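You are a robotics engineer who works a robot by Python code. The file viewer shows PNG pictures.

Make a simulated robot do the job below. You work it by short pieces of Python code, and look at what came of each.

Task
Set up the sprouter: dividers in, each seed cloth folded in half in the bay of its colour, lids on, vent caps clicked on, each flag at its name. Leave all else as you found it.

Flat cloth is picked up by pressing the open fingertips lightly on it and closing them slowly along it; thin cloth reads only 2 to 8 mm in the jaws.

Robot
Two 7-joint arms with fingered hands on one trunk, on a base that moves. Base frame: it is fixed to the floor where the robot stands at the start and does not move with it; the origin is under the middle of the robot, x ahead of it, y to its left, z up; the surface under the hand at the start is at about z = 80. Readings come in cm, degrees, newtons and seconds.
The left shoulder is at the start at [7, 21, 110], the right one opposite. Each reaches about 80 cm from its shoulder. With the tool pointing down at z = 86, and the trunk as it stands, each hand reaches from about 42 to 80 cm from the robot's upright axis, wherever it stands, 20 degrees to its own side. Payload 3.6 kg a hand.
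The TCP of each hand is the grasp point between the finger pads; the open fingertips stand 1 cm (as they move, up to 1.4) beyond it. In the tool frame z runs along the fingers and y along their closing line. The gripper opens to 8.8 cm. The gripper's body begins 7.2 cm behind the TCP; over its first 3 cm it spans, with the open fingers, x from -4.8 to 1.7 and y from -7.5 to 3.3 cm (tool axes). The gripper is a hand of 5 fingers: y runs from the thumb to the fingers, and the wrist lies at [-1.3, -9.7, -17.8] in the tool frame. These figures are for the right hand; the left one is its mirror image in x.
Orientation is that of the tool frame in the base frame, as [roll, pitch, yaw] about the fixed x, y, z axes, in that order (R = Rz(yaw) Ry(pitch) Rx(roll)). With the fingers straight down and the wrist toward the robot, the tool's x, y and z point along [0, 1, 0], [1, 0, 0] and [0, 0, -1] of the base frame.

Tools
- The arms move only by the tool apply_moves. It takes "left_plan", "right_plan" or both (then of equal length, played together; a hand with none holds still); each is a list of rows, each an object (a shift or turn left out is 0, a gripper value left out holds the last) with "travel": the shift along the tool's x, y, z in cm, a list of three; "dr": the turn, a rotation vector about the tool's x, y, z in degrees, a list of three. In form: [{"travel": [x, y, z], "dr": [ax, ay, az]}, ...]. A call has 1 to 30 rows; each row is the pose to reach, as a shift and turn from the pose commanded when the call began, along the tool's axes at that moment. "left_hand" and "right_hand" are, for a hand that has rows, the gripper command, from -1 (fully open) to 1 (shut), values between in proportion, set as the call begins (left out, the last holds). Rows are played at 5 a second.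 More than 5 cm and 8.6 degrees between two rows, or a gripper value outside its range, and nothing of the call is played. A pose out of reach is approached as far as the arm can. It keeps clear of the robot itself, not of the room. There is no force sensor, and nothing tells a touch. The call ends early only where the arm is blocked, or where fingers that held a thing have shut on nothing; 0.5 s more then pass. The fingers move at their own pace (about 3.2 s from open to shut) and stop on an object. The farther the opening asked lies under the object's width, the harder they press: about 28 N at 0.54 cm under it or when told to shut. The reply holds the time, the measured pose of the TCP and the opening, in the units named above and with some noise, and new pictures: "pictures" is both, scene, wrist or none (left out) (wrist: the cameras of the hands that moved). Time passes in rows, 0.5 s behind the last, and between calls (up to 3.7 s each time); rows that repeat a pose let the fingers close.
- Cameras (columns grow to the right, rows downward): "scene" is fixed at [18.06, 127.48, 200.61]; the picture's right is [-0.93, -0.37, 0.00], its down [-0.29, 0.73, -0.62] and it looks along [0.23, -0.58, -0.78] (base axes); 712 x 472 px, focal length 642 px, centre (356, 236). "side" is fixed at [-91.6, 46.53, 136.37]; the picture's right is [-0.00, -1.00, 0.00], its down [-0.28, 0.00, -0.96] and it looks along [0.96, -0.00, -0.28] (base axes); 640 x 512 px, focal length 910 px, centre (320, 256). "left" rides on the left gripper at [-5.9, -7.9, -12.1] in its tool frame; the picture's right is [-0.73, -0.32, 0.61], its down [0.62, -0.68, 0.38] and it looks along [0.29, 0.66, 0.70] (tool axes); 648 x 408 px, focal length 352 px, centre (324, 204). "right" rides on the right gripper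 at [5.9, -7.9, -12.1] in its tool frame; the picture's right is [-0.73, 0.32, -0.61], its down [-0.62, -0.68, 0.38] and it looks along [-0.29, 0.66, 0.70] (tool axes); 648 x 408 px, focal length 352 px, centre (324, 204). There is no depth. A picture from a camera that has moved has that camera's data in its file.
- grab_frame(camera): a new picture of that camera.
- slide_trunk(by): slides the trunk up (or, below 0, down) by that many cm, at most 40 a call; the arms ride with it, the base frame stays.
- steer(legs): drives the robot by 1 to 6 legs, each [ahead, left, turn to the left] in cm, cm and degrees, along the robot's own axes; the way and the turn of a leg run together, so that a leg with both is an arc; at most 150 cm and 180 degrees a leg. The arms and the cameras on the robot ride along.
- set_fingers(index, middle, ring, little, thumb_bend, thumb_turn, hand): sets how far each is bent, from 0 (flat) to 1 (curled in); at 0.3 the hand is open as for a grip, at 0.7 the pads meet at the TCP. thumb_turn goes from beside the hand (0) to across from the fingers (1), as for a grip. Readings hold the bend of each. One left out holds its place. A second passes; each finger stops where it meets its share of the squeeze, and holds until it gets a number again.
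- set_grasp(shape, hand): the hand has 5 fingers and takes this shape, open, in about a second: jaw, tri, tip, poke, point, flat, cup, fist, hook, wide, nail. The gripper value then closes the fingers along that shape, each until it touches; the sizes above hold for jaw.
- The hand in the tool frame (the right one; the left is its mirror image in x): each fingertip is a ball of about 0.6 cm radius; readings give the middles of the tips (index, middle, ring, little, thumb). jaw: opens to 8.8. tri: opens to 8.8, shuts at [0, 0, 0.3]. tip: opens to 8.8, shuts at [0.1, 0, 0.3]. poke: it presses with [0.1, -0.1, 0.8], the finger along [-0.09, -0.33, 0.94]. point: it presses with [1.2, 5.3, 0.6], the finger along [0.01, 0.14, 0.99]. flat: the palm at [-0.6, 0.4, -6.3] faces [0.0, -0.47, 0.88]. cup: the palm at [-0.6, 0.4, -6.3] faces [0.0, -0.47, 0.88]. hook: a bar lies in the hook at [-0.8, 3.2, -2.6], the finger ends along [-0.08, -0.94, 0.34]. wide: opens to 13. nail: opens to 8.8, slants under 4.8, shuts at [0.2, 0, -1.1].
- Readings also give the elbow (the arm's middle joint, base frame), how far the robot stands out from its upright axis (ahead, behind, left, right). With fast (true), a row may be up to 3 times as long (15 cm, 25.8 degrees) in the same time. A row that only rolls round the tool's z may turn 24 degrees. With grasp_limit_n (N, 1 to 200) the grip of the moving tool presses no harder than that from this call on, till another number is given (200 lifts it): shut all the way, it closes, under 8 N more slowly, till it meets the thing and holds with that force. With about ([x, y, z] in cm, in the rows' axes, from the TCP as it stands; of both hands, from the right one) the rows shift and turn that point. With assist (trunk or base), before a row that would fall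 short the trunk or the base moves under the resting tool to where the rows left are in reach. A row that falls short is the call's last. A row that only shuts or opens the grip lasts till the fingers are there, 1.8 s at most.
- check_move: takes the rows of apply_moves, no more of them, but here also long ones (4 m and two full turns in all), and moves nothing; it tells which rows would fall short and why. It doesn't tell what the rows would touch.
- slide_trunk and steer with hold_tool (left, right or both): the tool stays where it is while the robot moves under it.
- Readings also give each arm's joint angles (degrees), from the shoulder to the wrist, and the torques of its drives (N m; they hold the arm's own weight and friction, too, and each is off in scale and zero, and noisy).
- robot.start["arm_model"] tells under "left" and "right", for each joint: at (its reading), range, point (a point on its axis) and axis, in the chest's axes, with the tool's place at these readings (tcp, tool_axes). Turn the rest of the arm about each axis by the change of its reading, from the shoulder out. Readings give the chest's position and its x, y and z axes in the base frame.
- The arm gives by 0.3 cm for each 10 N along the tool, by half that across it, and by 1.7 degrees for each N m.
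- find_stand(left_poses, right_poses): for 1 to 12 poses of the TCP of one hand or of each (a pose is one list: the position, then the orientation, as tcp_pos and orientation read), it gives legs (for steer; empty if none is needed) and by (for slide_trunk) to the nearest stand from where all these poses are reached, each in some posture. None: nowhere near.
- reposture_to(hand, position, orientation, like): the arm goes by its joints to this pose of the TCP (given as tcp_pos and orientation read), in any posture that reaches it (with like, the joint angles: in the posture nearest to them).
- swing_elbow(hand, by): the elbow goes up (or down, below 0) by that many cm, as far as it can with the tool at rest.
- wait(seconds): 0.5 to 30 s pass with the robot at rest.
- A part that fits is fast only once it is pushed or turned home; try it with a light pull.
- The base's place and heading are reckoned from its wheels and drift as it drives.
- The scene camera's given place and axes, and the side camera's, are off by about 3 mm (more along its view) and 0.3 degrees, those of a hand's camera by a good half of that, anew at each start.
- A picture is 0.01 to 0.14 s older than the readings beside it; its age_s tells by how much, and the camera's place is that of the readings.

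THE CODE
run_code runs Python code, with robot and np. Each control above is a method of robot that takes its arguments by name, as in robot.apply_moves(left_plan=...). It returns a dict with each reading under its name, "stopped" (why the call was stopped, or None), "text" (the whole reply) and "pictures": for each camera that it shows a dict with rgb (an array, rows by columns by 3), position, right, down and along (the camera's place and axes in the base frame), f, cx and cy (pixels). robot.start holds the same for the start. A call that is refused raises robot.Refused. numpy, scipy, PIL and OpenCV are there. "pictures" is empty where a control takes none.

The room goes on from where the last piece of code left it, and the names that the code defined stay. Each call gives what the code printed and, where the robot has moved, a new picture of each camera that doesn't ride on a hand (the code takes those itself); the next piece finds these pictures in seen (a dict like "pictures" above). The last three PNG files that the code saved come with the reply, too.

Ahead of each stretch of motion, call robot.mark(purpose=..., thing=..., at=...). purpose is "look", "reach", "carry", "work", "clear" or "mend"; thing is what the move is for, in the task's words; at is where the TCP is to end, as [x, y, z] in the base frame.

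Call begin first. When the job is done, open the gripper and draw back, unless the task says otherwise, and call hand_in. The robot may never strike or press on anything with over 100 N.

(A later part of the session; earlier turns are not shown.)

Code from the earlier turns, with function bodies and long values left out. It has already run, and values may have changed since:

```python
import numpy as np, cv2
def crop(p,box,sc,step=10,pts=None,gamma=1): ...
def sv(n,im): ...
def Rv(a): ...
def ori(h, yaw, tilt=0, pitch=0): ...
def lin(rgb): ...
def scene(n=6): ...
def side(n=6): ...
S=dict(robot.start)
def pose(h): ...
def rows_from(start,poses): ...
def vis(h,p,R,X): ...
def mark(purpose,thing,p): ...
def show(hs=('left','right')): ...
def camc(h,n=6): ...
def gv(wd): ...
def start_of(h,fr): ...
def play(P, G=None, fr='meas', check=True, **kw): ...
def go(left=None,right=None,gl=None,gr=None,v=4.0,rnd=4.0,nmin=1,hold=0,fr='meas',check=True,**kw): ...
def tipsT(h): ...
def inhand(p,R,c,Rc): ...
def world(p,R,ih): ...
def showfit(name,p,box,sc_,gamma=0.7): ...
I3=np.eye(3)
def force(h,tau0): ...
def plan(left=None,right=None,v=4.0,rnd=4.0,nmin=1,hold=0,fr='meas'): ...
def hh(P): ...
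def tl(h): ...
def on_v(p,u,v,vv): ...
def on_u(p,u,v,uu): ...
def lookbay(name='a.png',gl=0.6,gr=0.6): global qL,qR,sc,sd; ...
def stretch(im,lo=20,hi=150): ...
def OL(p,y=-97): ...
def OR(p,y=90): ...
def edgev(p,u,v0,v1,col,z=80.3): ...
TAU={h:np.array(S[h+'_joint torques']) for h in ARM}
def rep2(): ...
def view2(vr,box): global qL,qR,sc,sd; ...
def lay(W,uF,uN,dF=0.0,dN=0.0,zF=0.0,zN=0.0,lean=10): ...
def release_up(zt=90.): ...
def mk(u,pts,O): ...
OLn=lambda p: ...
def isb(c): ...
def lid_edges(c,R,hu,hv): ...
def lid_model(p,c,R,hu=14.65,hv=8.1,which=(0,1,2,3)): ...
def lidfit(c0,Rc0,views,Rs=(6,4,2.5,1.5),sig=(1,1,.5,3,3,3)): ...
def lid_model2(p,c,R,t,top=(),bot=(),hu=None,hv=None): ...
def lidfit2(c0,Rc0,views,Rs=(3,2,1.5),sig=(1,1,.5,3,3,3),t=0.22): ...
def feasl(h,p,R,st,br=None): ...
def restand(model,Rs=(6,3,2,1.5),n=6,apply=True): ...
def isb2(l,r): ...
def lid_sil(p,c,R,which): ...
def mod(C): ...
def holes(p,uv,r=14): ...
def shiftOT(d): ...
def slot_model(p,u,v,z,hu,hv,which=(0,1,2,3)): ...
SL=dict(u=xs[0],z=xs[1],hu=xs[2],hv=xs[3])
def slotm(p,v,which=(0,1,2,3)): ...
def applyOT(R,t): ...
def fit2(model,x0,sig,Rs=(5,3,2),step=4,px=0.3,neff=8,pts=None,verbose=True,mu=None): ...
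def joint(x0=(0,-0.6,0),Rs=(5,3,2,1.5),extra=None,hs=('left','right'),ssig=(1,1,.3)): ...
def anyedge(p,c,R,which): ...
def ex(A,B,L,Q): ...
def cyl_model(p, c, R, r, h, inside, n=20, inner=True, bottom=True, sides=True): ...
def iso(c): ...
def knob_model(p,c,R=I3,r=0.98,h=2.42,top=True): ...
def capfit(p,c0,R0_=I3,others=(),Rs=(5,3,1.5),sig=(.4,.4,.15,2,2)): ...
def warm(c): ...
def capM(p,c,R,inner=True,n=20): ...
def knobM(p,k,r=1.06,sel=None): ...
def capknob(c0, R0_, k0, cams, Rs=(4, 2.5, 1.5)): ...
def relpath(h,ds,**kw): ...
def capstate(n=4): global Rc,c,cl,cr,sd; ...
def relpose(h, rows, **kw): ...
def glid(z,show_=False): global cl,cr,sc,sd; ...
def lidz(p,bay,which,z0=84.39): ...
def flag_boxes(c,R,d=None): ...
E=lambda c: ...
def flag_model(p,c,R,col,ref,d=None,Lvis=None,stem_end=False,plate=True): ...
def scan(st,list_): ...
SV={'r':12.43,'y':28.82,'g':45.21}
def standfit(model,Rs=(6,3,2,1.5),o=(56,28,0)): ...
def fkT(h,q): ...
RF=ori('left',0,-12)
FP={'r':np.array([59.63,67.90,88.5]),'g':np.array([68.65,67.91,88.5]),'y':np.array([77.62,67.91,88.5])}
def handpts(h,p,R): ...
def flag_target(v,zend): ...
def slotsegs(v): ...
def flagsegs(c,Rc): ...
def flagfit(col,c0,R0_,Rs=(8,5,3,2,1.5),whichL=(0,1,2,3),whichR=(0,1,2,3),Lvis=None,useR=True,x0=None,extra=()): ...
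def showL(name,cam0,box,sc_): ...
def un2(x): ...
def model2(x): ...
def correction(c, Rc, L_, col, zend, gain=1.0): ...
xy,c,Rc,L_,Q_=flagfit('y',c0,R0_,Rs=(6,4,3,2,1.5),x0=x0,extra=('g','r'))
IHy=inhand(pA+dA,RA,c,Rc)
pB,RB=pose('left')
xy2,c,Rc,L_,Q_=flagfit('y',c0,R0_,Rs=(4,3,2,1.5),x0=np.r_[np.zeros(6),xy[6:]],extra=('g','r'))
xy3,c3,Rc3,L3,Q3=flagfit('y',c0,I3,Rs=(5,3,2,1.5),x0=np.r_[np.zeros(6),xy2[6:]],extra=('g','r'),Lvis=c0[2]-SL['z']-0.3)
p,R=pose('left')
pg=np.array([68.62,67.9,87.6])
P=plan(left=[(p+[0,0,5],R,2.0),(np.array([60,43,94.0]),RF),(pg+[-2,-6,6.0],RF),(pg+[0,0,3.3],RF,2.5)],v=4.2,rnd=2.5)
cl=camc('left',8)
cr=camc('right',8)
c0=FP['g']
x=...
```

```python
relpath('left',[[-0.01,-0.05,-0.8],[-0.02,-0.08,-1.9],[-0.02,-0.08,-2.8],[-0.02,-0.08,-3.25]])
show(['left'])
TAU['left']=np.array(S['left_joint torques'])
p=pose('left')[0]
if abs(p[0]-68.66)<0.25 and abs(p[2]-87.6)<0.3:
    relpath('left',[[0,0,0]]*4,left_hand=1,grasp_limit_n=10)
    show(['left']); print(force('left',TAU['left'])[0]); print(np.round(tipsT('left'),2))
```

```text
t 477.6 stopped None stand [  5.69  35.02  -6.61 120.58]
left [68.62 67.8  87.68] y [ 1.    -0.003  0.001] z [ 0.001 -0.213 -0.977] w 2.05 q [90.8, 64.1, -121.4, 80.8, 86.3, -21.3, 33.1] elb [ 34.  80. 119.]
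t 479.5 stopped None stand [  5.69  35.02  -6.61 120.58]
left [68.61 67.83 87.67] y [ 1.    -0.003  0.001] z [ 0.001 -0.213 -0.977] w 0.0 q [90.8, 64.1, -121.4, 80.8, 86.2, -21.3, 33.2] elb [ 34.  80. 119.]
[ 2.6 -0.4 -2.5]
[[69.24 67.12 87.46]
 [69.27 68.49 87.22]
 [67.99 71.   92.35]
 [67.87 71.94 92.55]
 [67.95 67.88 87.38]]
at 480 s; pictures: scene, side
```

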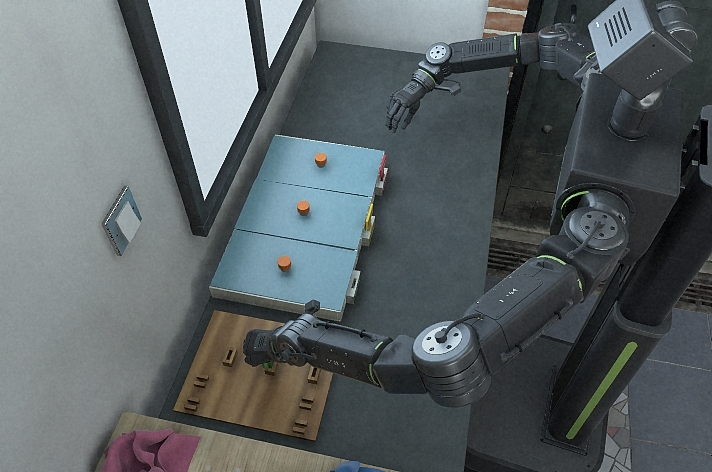

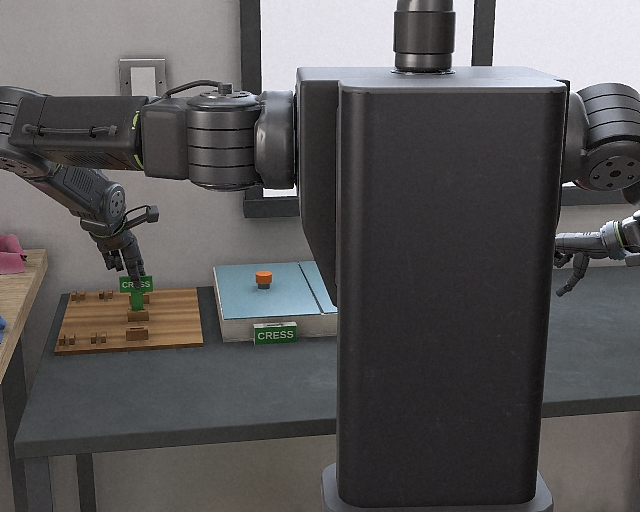

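```python
cl=camc('left',6); cl['f32']=lin(cl['rgb'])
c0=FP['g']
x=fit2(lambda x: flag_model(cl,c0+x[:3],Rv(x[3:6]),'g',(c0,I3),Lvis=6.2),np.zeros(6),sig=[.3,.3,.08,1.5,1.5,2],Rs=(6,3,2),step=2)
showfit('a.png',cl,(250,170,470,390),4)
p,R=pose('left')
RI=Rv([0,-4.6,1.5])@RF
pt=np.array([56.55,SV['g']+0.05,91.4])
P=plan(left=[(p+[0,0,2.5],R,1.2),(p+[-0.1,0,6.3],R,3.0),(pt+[0.8,1.8,2.2],RI,3.0),(pt,RI,1.5)],v=4.0,rnd=2.5)
print(len(P['left']),np.round([q[0] for q in P['left']],1).tolist())
print(robot.check_move(left_plan=rows_from(start_of('left','meas'),P['left']+[(pt-[0,0,4.5],RI)]))['text'])
```

```text
x [ 0.161  0.078  0.197 -0.518  2.704 -2.39 ] sd [0.037 0.008 0.057 0.158 0.318 0.311] res [(3, 0.01), (0, None), (17, -0.07), (26, -0.03), (0, None), (17, -0.06), (13, 0.21), (13, 0.35)]
13 [[68.6, 67.8, 88.8], [68.6, 67.8, 90.4], [68.4, 67.6, 93.1], [67.1, 65.3, 93.9], [65.8, 62.7, 93.9], [64.4, 60.1, 93.8], [63.0, 57.5, 93.8], [61.6, 54.9, 93.7], [60.2, 52.3, 93.7], [58.8, 49.7, 93.6], [57.5, 47.3, 93.4], [56.9, 46.0, 92.3], [56.6, 45.3, 91.4]]
every row is in reach
left fingertips at the last pose, as now bent (base frame): [[49.2, 54.2, 86.5], [49.0, 55.7, 86.3], [46.9, 57.7, 91.3], [46.5, 58.6, 91.6], [47.9, 54.7, 86.3]]
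at 480 s; pictures: scene, side, a.png
```

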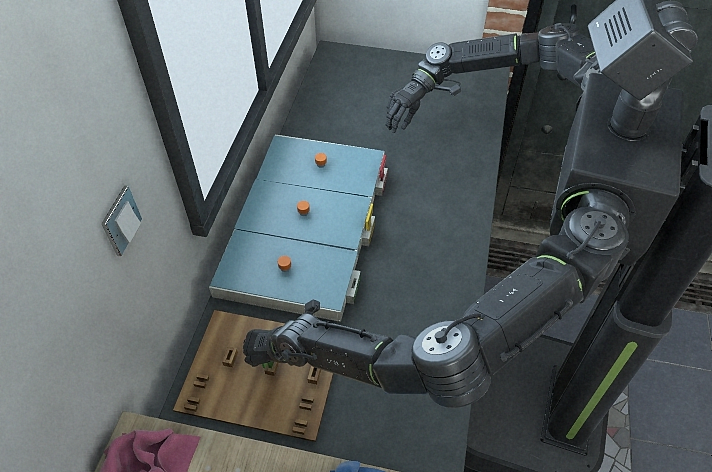

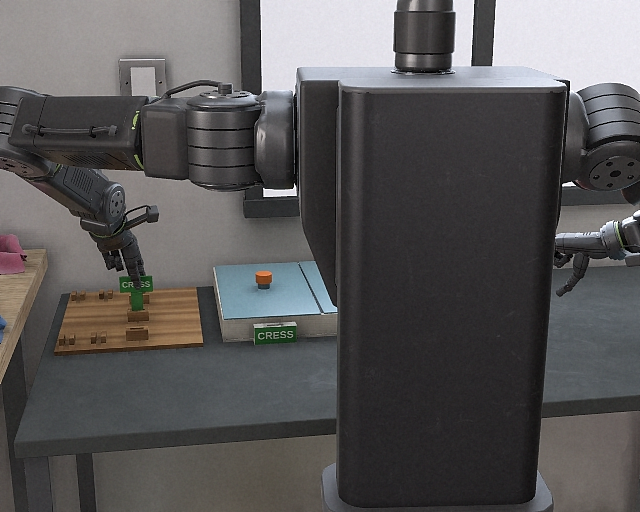

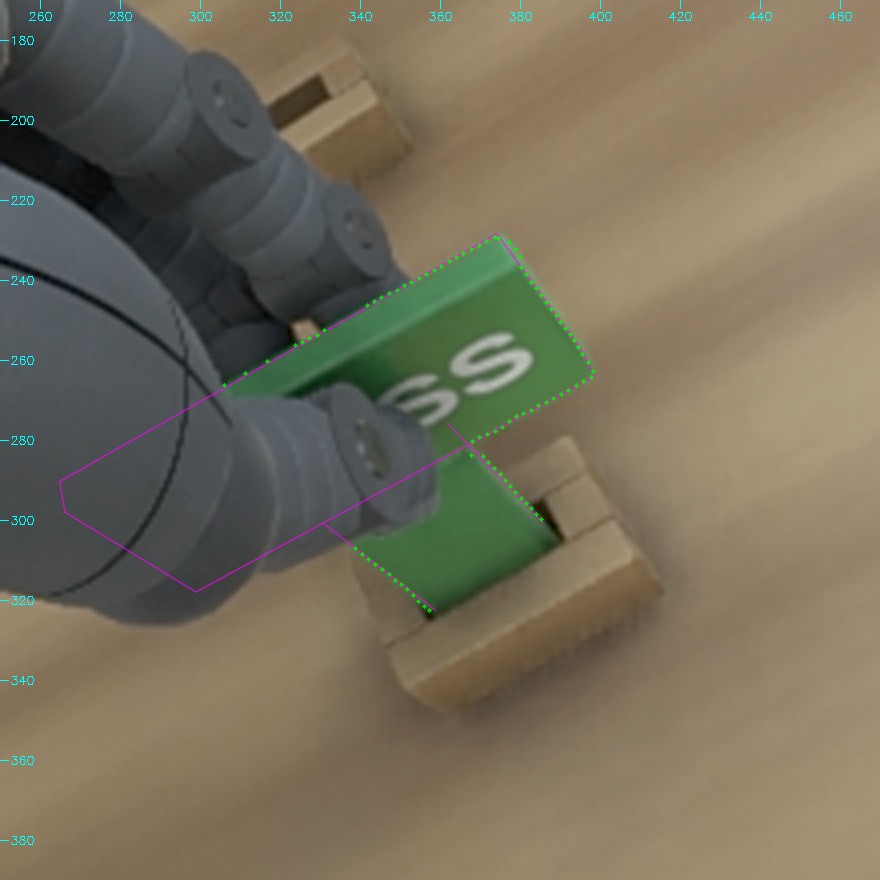

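```python
mark('carry','cress flag',[56.55,SV['g']+0.05,87.3])
play(P); show(['left'])
```

```text
t 483.3 stopped None stand [  5.69  35.02  -6.61 120.55]
left [56.64 45.32 91.31] y [0.996 0.024 0.082] z [ 0.085 -0.208 -0.974] w 0.0 q [87.8, 55.1, -114.3, 125.1, 26.2, -59.8, 106.0] elb [ 38.  76. 119.]
at 483 s; pictures: scene, side
```

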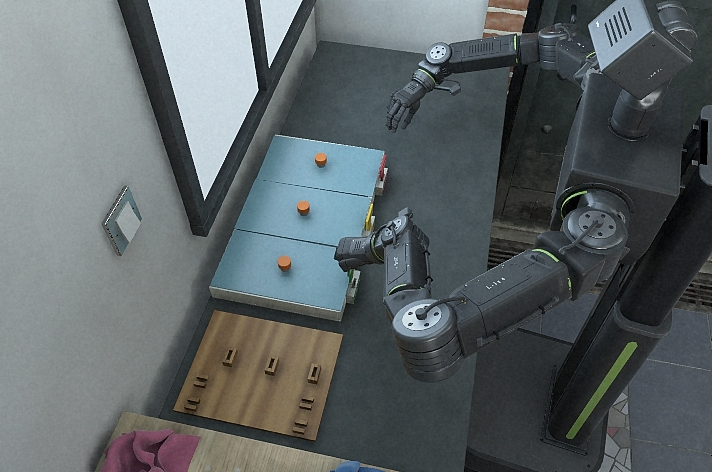

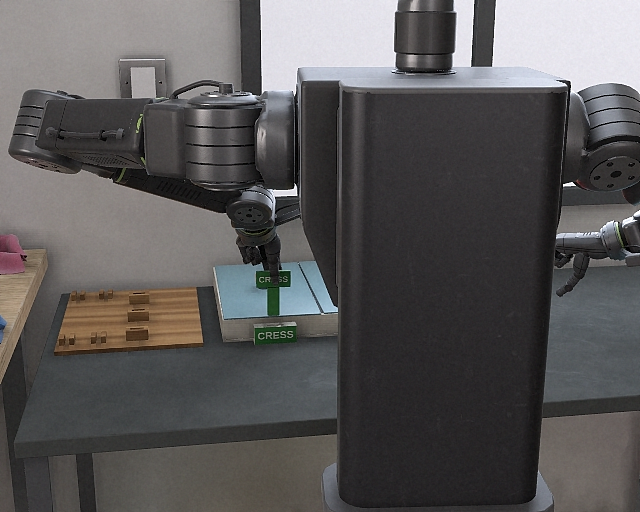

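```python
cl=camc('left',8); cr=camc('right',8); sd=side(6)
for p_ in (cl,cr): p_['f32']=lin(p_['rgb'])
c0,R0_=world(*pose('left'),IHy); c0=c0+[0,0,-0.15]
xg,c,Rc,L_,Q_=flagfit('g',c0,R0_,Rs=(7,4,3,2,1.5),x0=np.r_[np.zeros(6),xy[6:]],extra=('y','r'))
print('cam shifts',np.round(L_['position']-cl['position'],2),np.round(Q_['position']-cr['position'],2))
showL('a.png',cl,(290,210,440,360),6); showL('b.png',cr,(140,0,220,70),10)
sv('c.png',crop(sd,(230,250,320,355),8))
```

```text
x [ 0.066 -0.303  0.128  0.761 -2.479 -0.758  0.103 -0.131 -0.154  0.022  0.059  0.124  0.095 -0.091 -0.048  0.157  0.072  0.069] sd [0.042 0.037 0.031 0.244 0.266 0.31  0.086 0.084 0.064 0.214 0.221 0.202 0.075 0.047 0.139 0.13  0.162 0.144] res [(3, 0.35), (0, None), (17, 0.03), (24, 0.02), (0, None), (17, -0.26), (3, -0.07), (15, -0.08), (19, 0.18), (16, 0.48), (5, -0.24), (20, -0.08), (5, -0.77), (23, -0.15), (0, None), (0, None), (0, None), (0, None), (0, None), (0, None), (2, 0.04), (1, 0.25), (0, None), (3, 0.14), (2, -0.17), (2, -0.06), (2, 0.06), (3, 0.12), (3, -0.18), (3, 0.31), (2, -0.07), (5, -0.02), (4, -0.18), (3, 0.12), (3, -0.52), (12, 0.1)]
end-slot [0.6  0.16 1.54] rot [ 0.5  -2.64 -4.01]
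cam shifts [-0.05 -0.18  0.13] [-0.   -0.    0.14]
at 483 s; pictures: a.png, b.png, c.png
```

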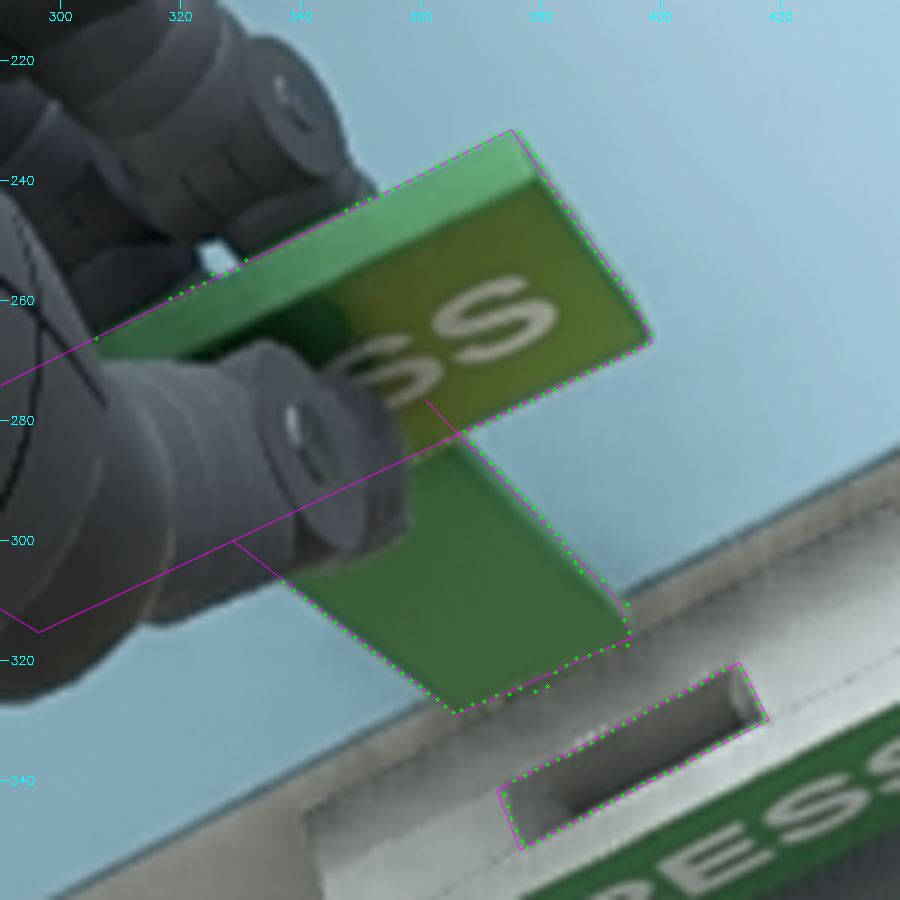

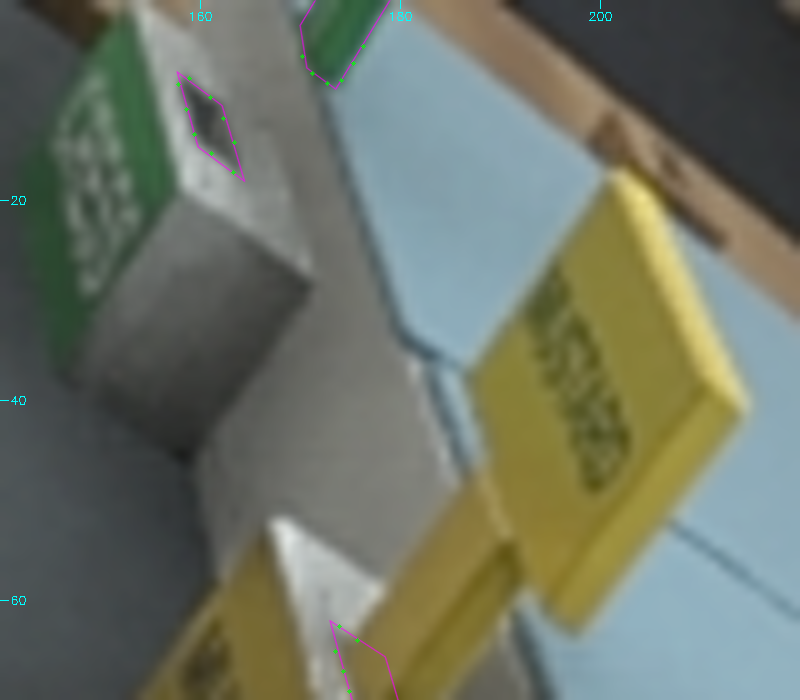

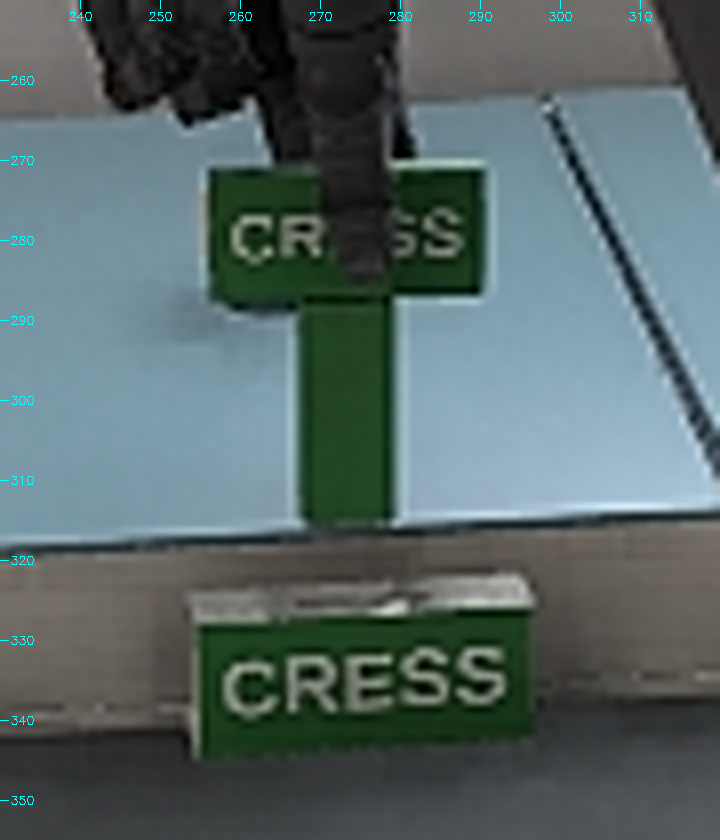

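```python
dd,w=correction(c,Rc,L_,'g',0.28,gain=0.85); dd[0]-=0.02; print(np.round(dd,2),np.round(w,2))
pA,RA=pose('left'); dA=L_['position']-cl['position']; IHg=inhand(pA+dA,RA,c,Rc)
relpose('left',[(dd*[a,a,b],w*a) for a,b in ((0.5,0.2),(0.9,0.55),(1,0.85),(1,1))]); show(['left']); print(np.round(pose('left')[0]-pA,2))
```

```text
[-0.35 -0.13 -1.24] [-0.42  2.25  3.41]
t 484.6 stopped None stand [  5.69  35.02  -6.61 120.55]
left [56.32 45.13 90.06] y [0.995 0.083 0.047] z [ 0.064 -0.21  -0.976] w 0.0 q [85.7, 53.5, -113.6, 124.1, 26.8, -62.1, 109.1] elb [ 38.  76. 118.]
[-0.33 -0.19 -1.25]
at 485 s; pictures: scene, side
```

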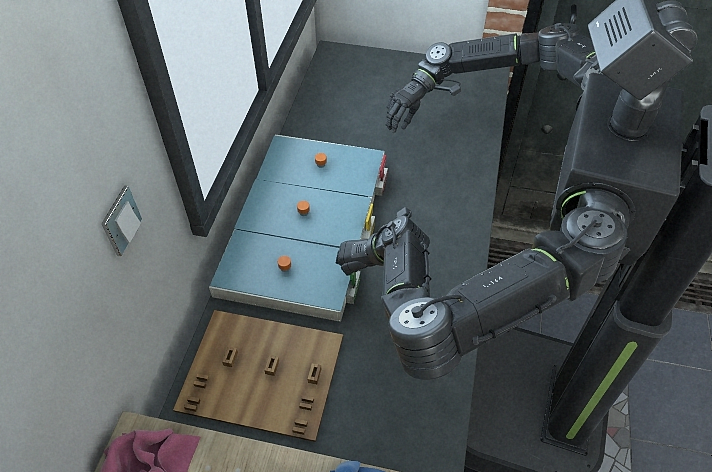

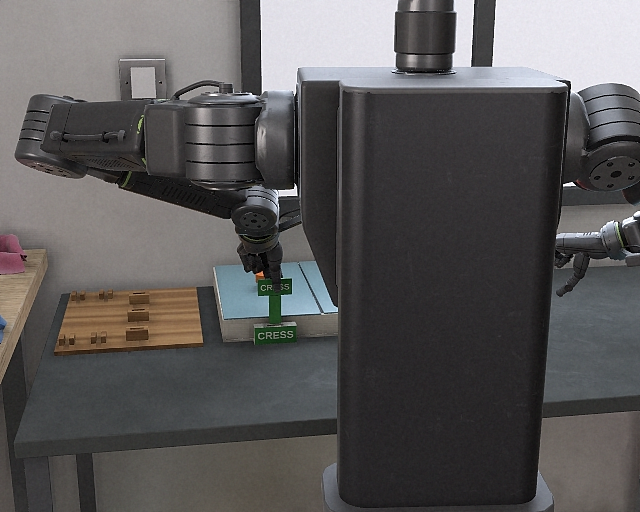

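```python
cl=camc('left',8); cr=camc('right',8)
for p_ in (cl,cr): p_['f32']=lin(p_['rgb'])
pB,RB=pose('left')
c0,R0_=world(pB+dA,RB,IHg)
xg2,c,Rc,L_,Q_=flagfit('g',c0,R0_,Rs=(4,3,2,1.5),x0=np.r_[np.zeros(6),xg[6:]],extra=('y','r'))
showL('a.png',cl,(340,280,430,360),10); showL('b.png',cr,(140,0,200,50),14)
```

```text
x [-0.032  0.002  0.065 -0.605  0.046 -0.023  0.127 -0.133 -0.179  0.024 -0.014  0.191  0.088 -0.103 -0.031  0.167  0.064  0.06 ] sd [0.038 0.033 0.033 0.238 0.259 0.285 0.084 0.082 0.062 0.219 0.221 0.202 0.076 0.047 0.139 0.133 0.163 0.145] res [(3, 0.18), (0, None), (16, -0.01), (28, 0.04), (0, None), (17, -0.23), (3, 0.15), (15, -0.06), (18, 0.25), (10, 0.27), (5, -0.26), (5, -0.34), (5, -0.75), (23, -0.08), (0, None), (0, None), (0, None), (0, None), (0, None), (0, None), (2, 0.16), (2, -0.03), (2, 0.08), (5, -0.02), (2, -0.24), (0, None), (2, -0.11), (3, 0.05), (3, -0.16), (3, 0.46), (2, -0.03), (5, 0.03), (4, -0.14), (3, 0.07), (3, -0.47), (12, 0.03)]
end-slot [-0.   -0.13  0.34] rot [-0.47 -0.66 -0.66]
at 485 s; pictures: a.png, b.png
```

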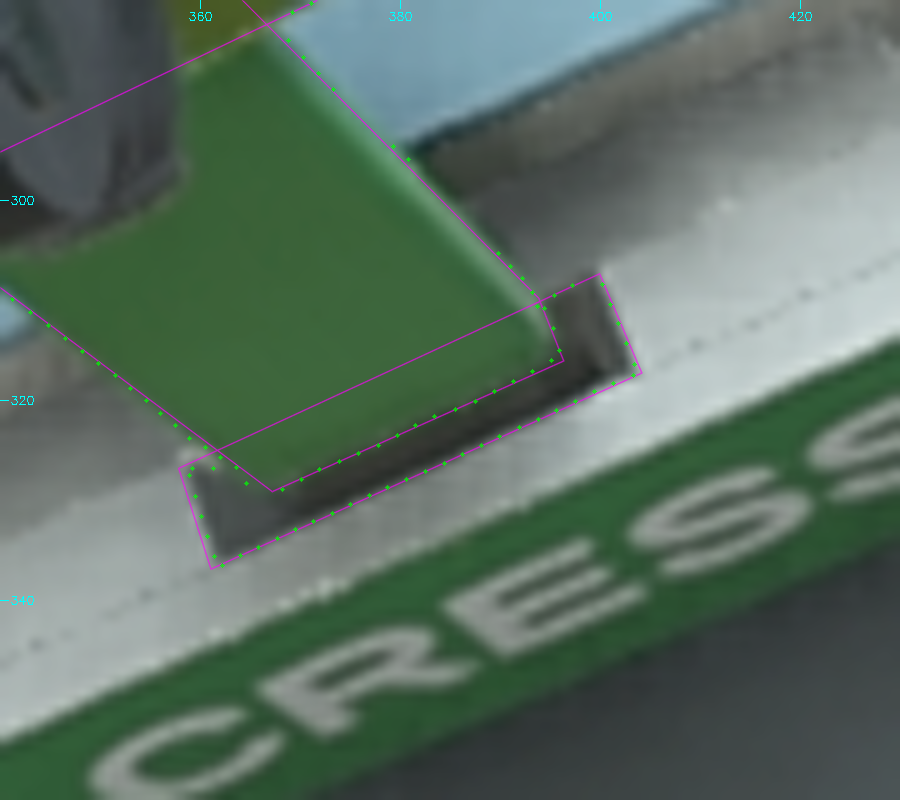

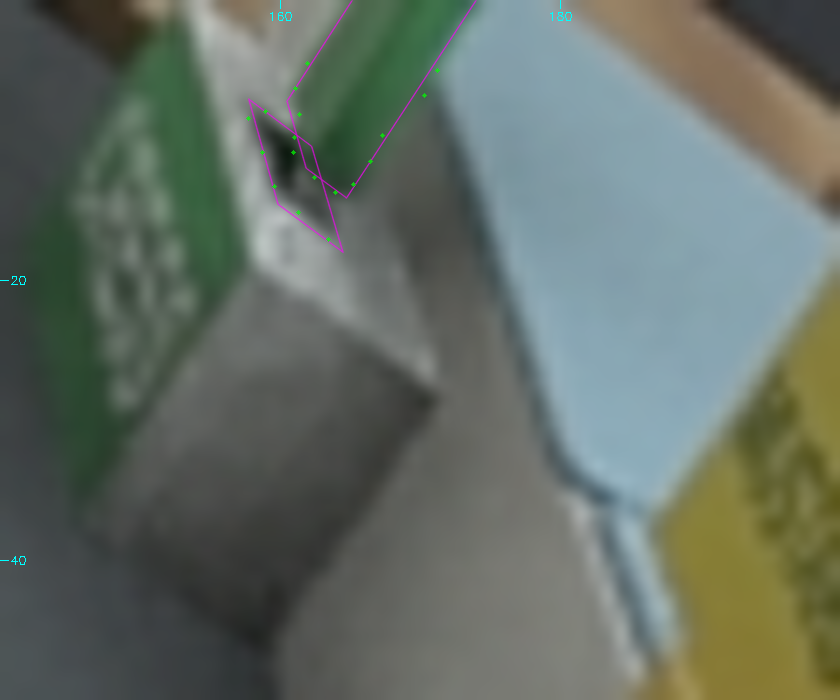

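```python
mark('work','cress flag',pB+[-0.05,0.08,-2.75])
TAU['left']=np.array(S['left_joint torques'])
s=np.array([-0.05,0.08,0])
relpath('left',[s+[0,0,-0.08],s+[0,0,-0.3],s+[0,0,-0.55],s+[0,0,-0.75]])
F1=force('left',TAU['left'])[0]; dz=(pose('left')[0]-pB); print(np.round(dz,2),F1)
if F1[2]<2.5 and dz[2]<-0.6:
    relpath('left',[[0,0,-0.5],[0,0,-1.1],[0,0,-1.6],[0,0,-1.95],[0,0,-2.25]])
    print(np.round(pose('left')[0]-pB,2),force('left',TAU['left'])[0])
show(['left'])
```

```text
[-0.02  0.17 -0.77] [-1.6  1.6  2.2]
[-0.06  0.12 -2.79] [-1.3  0.8  5.4]
t 487.2 stopped None stand [  5.69  35.02  -6.61 120.56]
left [56.26 45.25 87.27] y [0.995 0.084 0.049] z [ 0.066 -0.21  -0.975] w 0.0 q [81.3, 52.4, -113.9, 121.3, 22.1, -60.5, 110.9] elb [ 38.  75. 116.]
at 487 s; pictures: scene, side
```

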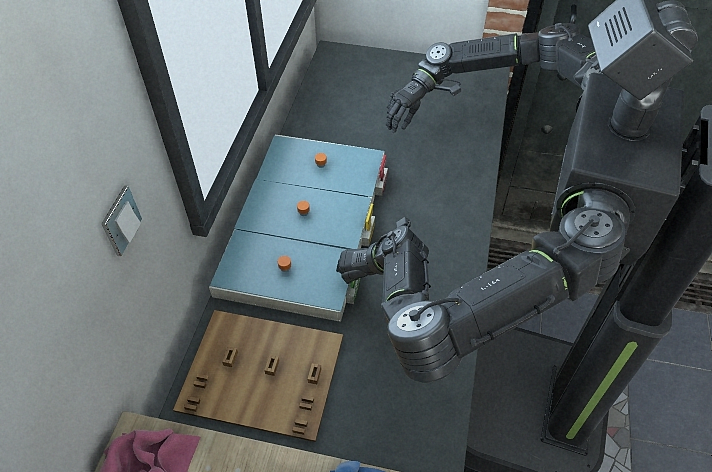

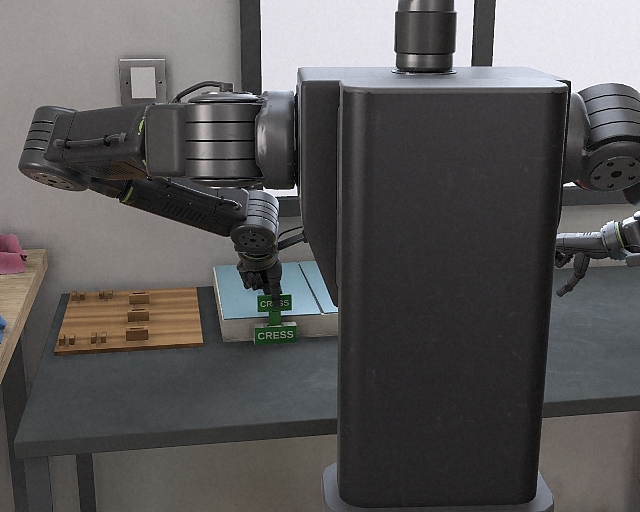

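```python
cl=camc('left',8); cr=camc('right',8)
for p_ in (cl,cr): p_['f32']=lin(p_['rgb'])
c0=c+(pose('left')[0]-pB)
xg3,c3,Rc3,L3,Q3=flagfit('g',c0,I3,Rs=(5,3,2,1.5),x0=np.r_[np.zeros(6),xg2[6:]],extra=('y','r'),Lvis=c0[2]-SL['z']-0.3)
print(np.round(c3,2))
showL('a.png',cl,(290,210,440,360),6)
```

```text
x [ 0.145 -0.041 -0.018 -0.399  2.369 -0.66   0.068 -0.211 -0.415  0.023  0.047  0.23   0.112 -0.067 -0.031  0.252  0.013  0.022] sd [0.038 0.025 0.048 0.314 0.39  0.303 0.078 0.073 0.067 0.219 0.225 0.205 0.075 0.051 0.142 0.139 0.16  0.144] res [(2, 1.19), (0, None), (14, 0.0), (24, -0.01), (0, None), (18, -0.08), (7, -0.01), (2, 1.52), (5, -0.15), (3, 0.43), (5, -0.27), (25, 0.09), (1, -0.38), (0, None), (0, None), (0, None), (0, None), (1, 0.04), (2, -0.03), (6, 0.17), (2, -0.27), (1, 0.18), (0, None), (3, 0.32), (3, -0.16), (3, -0.49), (2, 0.01), (5, 0.14), (4, -0.18), (3, 0.2), (3, -0.42), (12, -0.03)]
end-slot [-0.33 -0.03 -2.46] rot [-0.4   2.37 -0.66]
[56.4  45.23 88.54]
at 487 s; pictures: a.png
```

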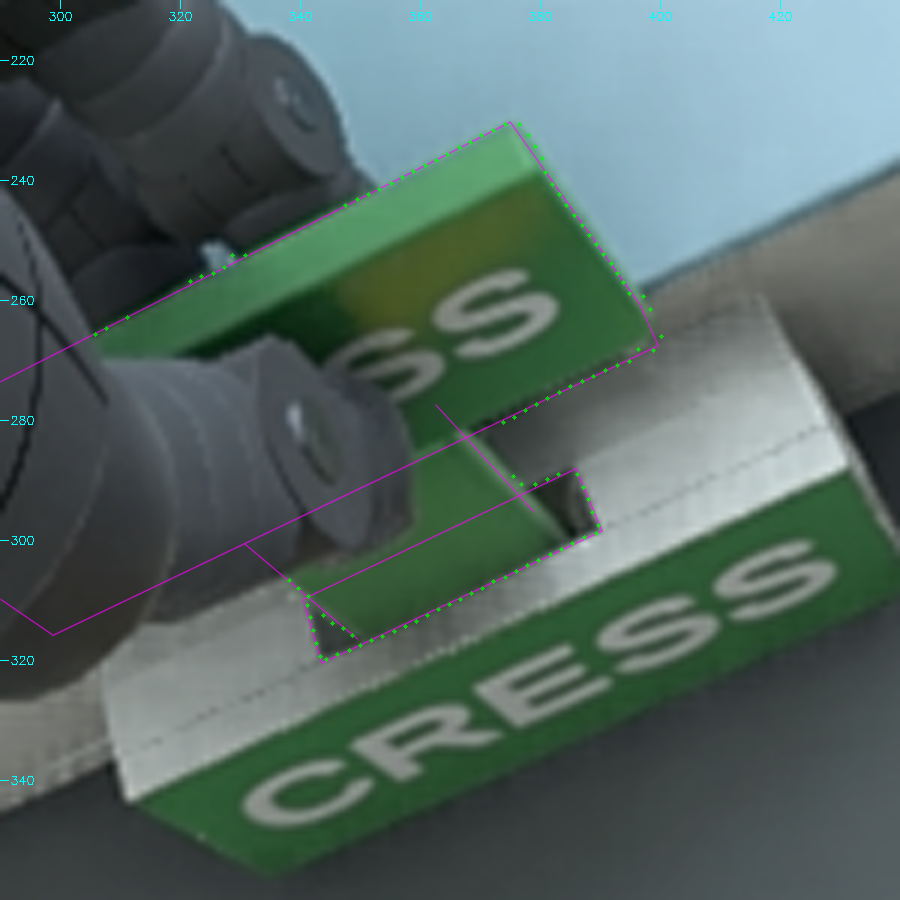

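```python
p,R=pose('left')
mark('clear','cress flag',[49,53,100])
relpath('left',[[0,0,0.15],[0,0,0.25],[0,0,0.25],[0,0,0.3],[0,0,0.5]],left_hand=gv(2.2))
show()
p,R=pose('left'); pr,Rr=pose('right')
for pl,Rl in [((49,53,100),ori('left',-10,-12,8)),((50,55,99),ori('left',-15,-12,10)),((51,56,100),RF)]:
    P=plan(left=[(p+[0,0,5],R,2.0),(np.array(pl,float),Rl)],right=[(pr+[-1,-0.5,3],Rr),(np.array([45,-3,98.]),ori('right',48,0,22))],v=3.0,rnd=2.5)
    st={h:start_of(h,'meas') for h in P}
    print(pl,len(P['left']),robot.check_move(**{h+'_plan':rows_from(st[h],P[h]) for h in P})['text'][:200])
    print(vis('left',np.array(pl,float),Rl,[[56.4,v,86] for v in SV.values()]+[[72,v,86] for v in SV.values()]))
```

```text
t 488.8 stopped None stand [  5.69  35.02  -6.61 120.55]
left [56.25 45.24 87.56] y [0.995 0.085 0.047] z [ 0.064 -0.21  -0.976] w 2.02 q [81.6, 52.6, -113.6, 121.6, 22.7, -60.8, 110.6] elb [ 38.  75. 116.]
right [55.02 -0.92 88.52] y [0.468 0.749 0.469] z [ 0.249  0.398 -0.883] w 3.96 q [39.4, 62.8, -55.6, 75.7, 143.4, -52.3, -92.7] elb [ 19. -14. 109.]
(49, 53, 100) 8 left hand would fall short: row 8 (row 8: joint 4 at its end (1 is at the shoulder); short by 1.3 cm and 1.0 degrees; the last pose is in reach with the trunk moved by 5.0 cm; with assist the robot lo
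[(768, -8, 'OUT'), (606, 115, 'ok'), (449, 235, 'ok'), (587, -16, 'OUT'), (474, 71, 'ok'), (363, 157, 'ok')]
(50, 55, 99) 8 every row is in reach
left fingertips at the last pose, as now bent (base frame): [[41.9, 62.4, 99.1], [42.0, 63.7, 98.8], [39.2, 66.3, 103.0], [39.0, 67.4, 103.3], [38.5, 63.2, 98.3]]
right fingertip
[(752, -23, 'OUT'), (612, 98, 'ok'), (466, 225, 'ok'), (573, -16, 'OUT'), (471, 69, 'ok'), (366, 158, 'ok')]
(51, 56, 100) 8 every row is in reach
left fingertips at the last pose, as now bent (base frame): [[42.8, 63.9, 99.8], [42.6, 65.3, 99.5], [40.0, 67.3, 104.2], [39.7, 68.3, 104.5], [39.3, 64.0, 99.6]]
right fingertip
[(952, -50, 'OUT'), (707, 92, 'OUT'), (501, 212, 'ok'), (706, -84, 'OUT'), (547, 19, 'ok'), (406, 111, 'ok')]
at 489 s; pictures: scene, side
```

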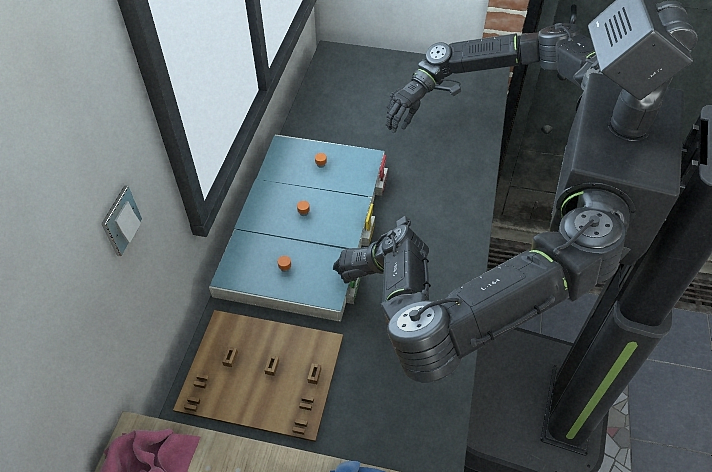

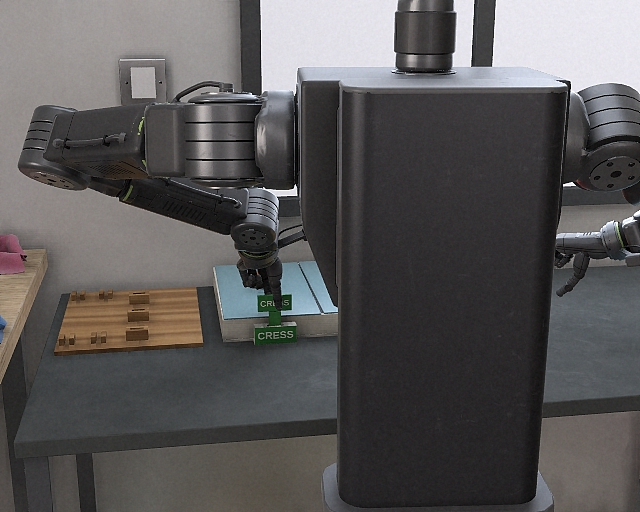

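```python
mark('clear','cress flag',[50,58,99])
go(left=[(p+[0,0,5],R,2.0),(np.array([50,58,99.]),ori('left',-15,-12,10))],right=[(pr+[-1,-0.5,3],Rr),(np.array([45,-3,98.]),ori('right',48,0,22))],gl=-1,gr=-1,v=2.6,rnd=2.5)
show()
```

```text
t 492.0 stopped None stand [  5.69  35.02  -6.61 120.63]
left [49.93 57.96 99.01] y [ 0.964 -0.212  0.161] z [ 0.109 -0.239 -0.965] w 8.24 q [96.5, 96.8, -111.1, 139.1, 49.7, -39.6, 56.0] elb [ 18.  86. 120.]
right [45.03 -2.96 97.99] y [0.618 0.691 0.375] z [ 0.249  0.279 -0.927] w 8.28 q [31.6, 95.4, -53.5, 110.2, 153.6, -34.6, -84.2] elb [  8. -18. 122.]
at 492 s; pictures: scene, side
```

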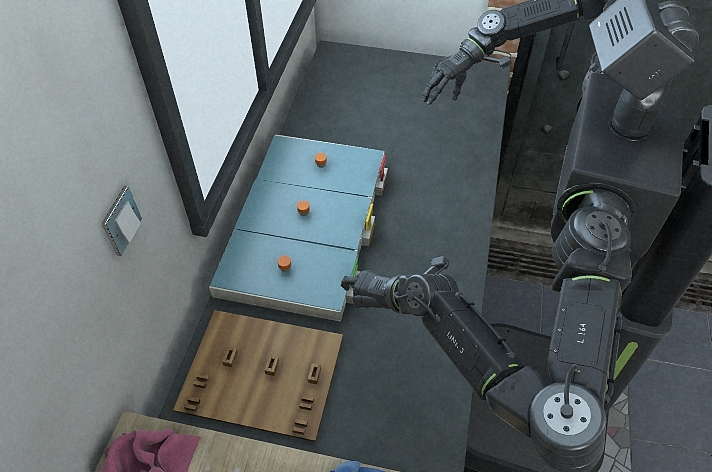

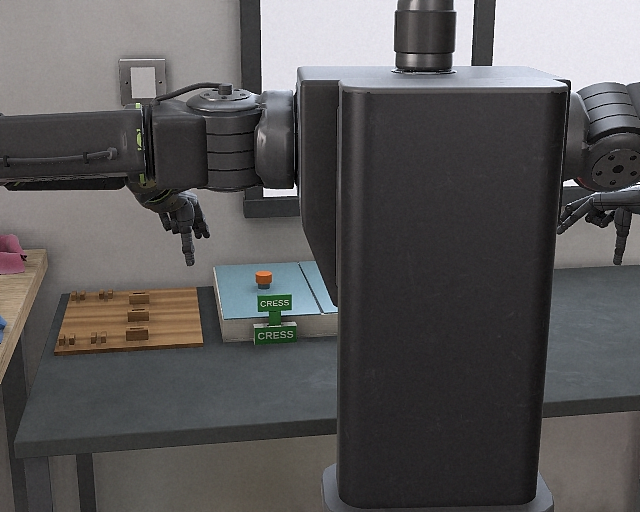

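```python
cl=camc('left',8); cr=camc('right',8); sc=scene(8); sd=side(6)
sv('a.png',cv2.resize(cl['rgb'],None,fx=2,fy=2,interpolation=cv2.INTER_CUBIC))
sv('b.png',cv2.resize(cr['rgb'],None,fx=2,fy=2,interpolation=cv2.INTER_CUBIC))
st0=robot.start['pictures']['scene']['rgb']
sv('c.png',cv2.resize(np.hstack([st0[:, 60:520],sc['rgb'][:,60:520]]),None,fx=1.7,fy=1.7,interpolation=cv2.INTER_CUBIC))
```

```text
at 492 s; pictures: a.png, b.png, c.png
```

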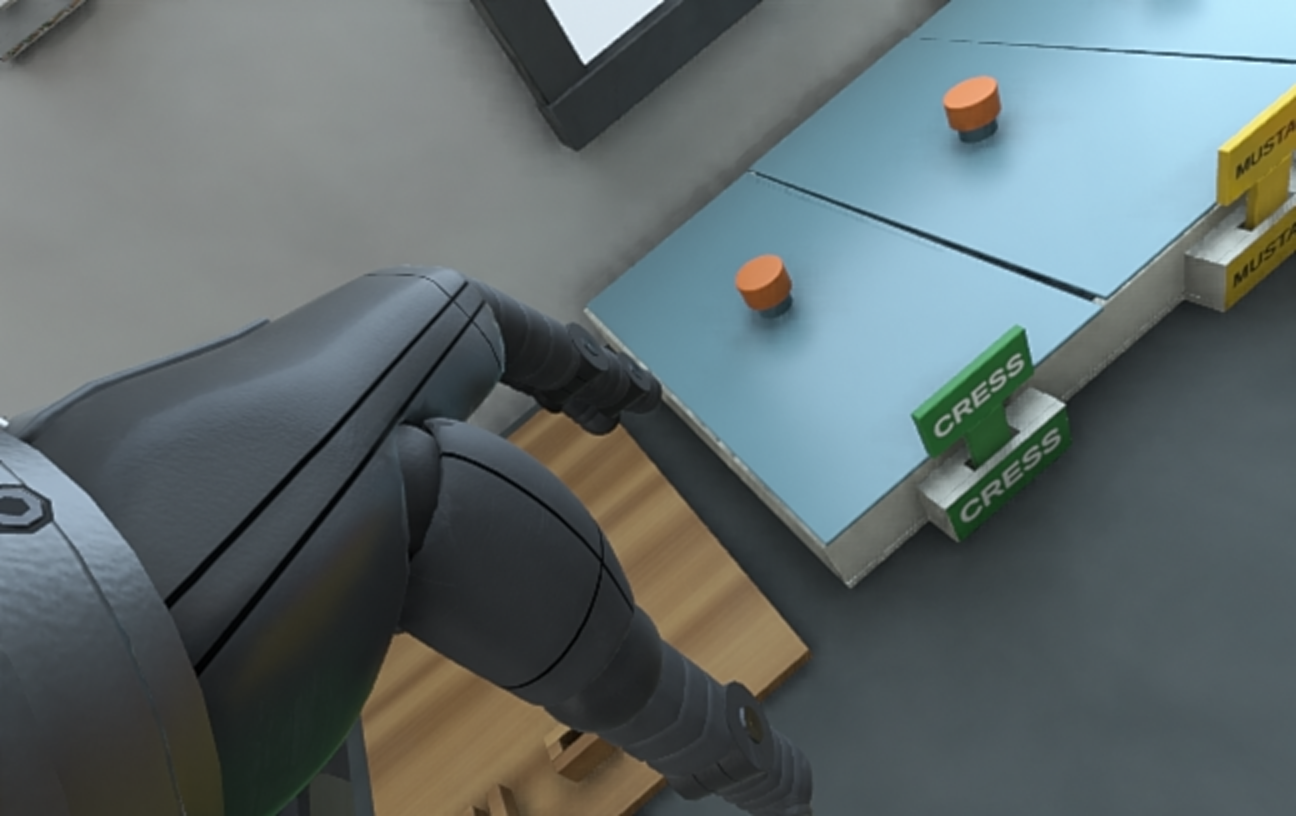

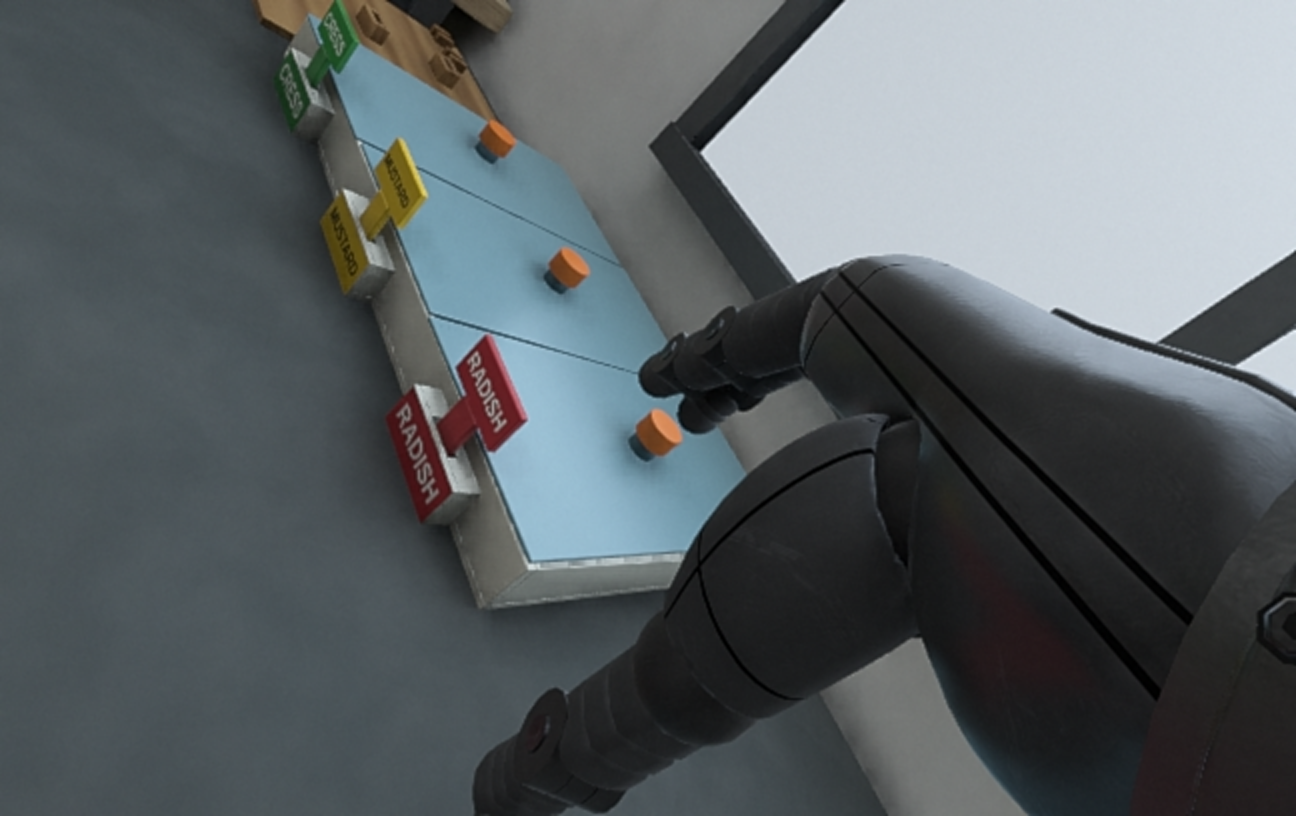

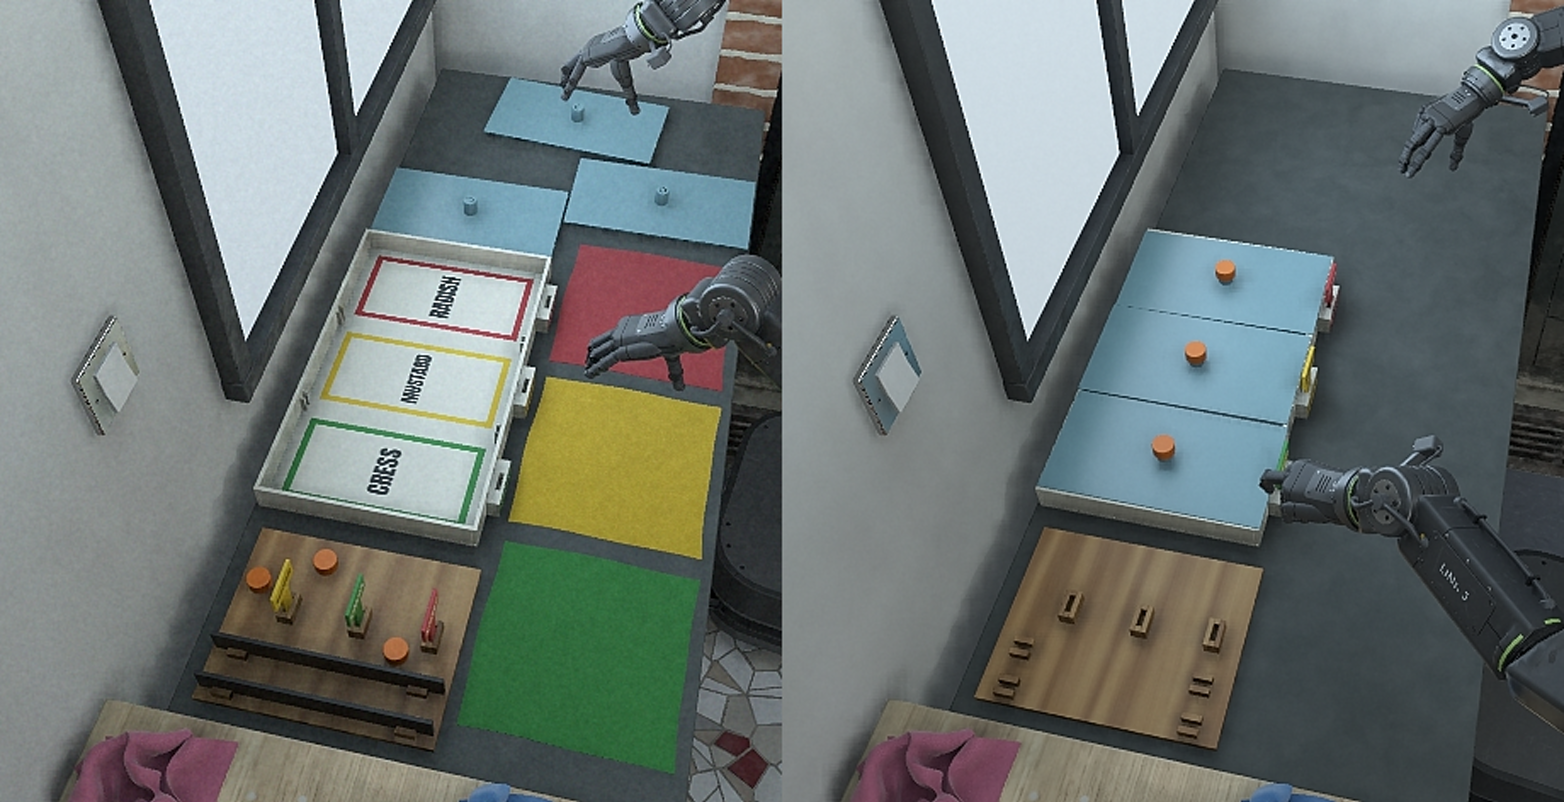

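Request:
hand_in()

```text
Handed in.
```

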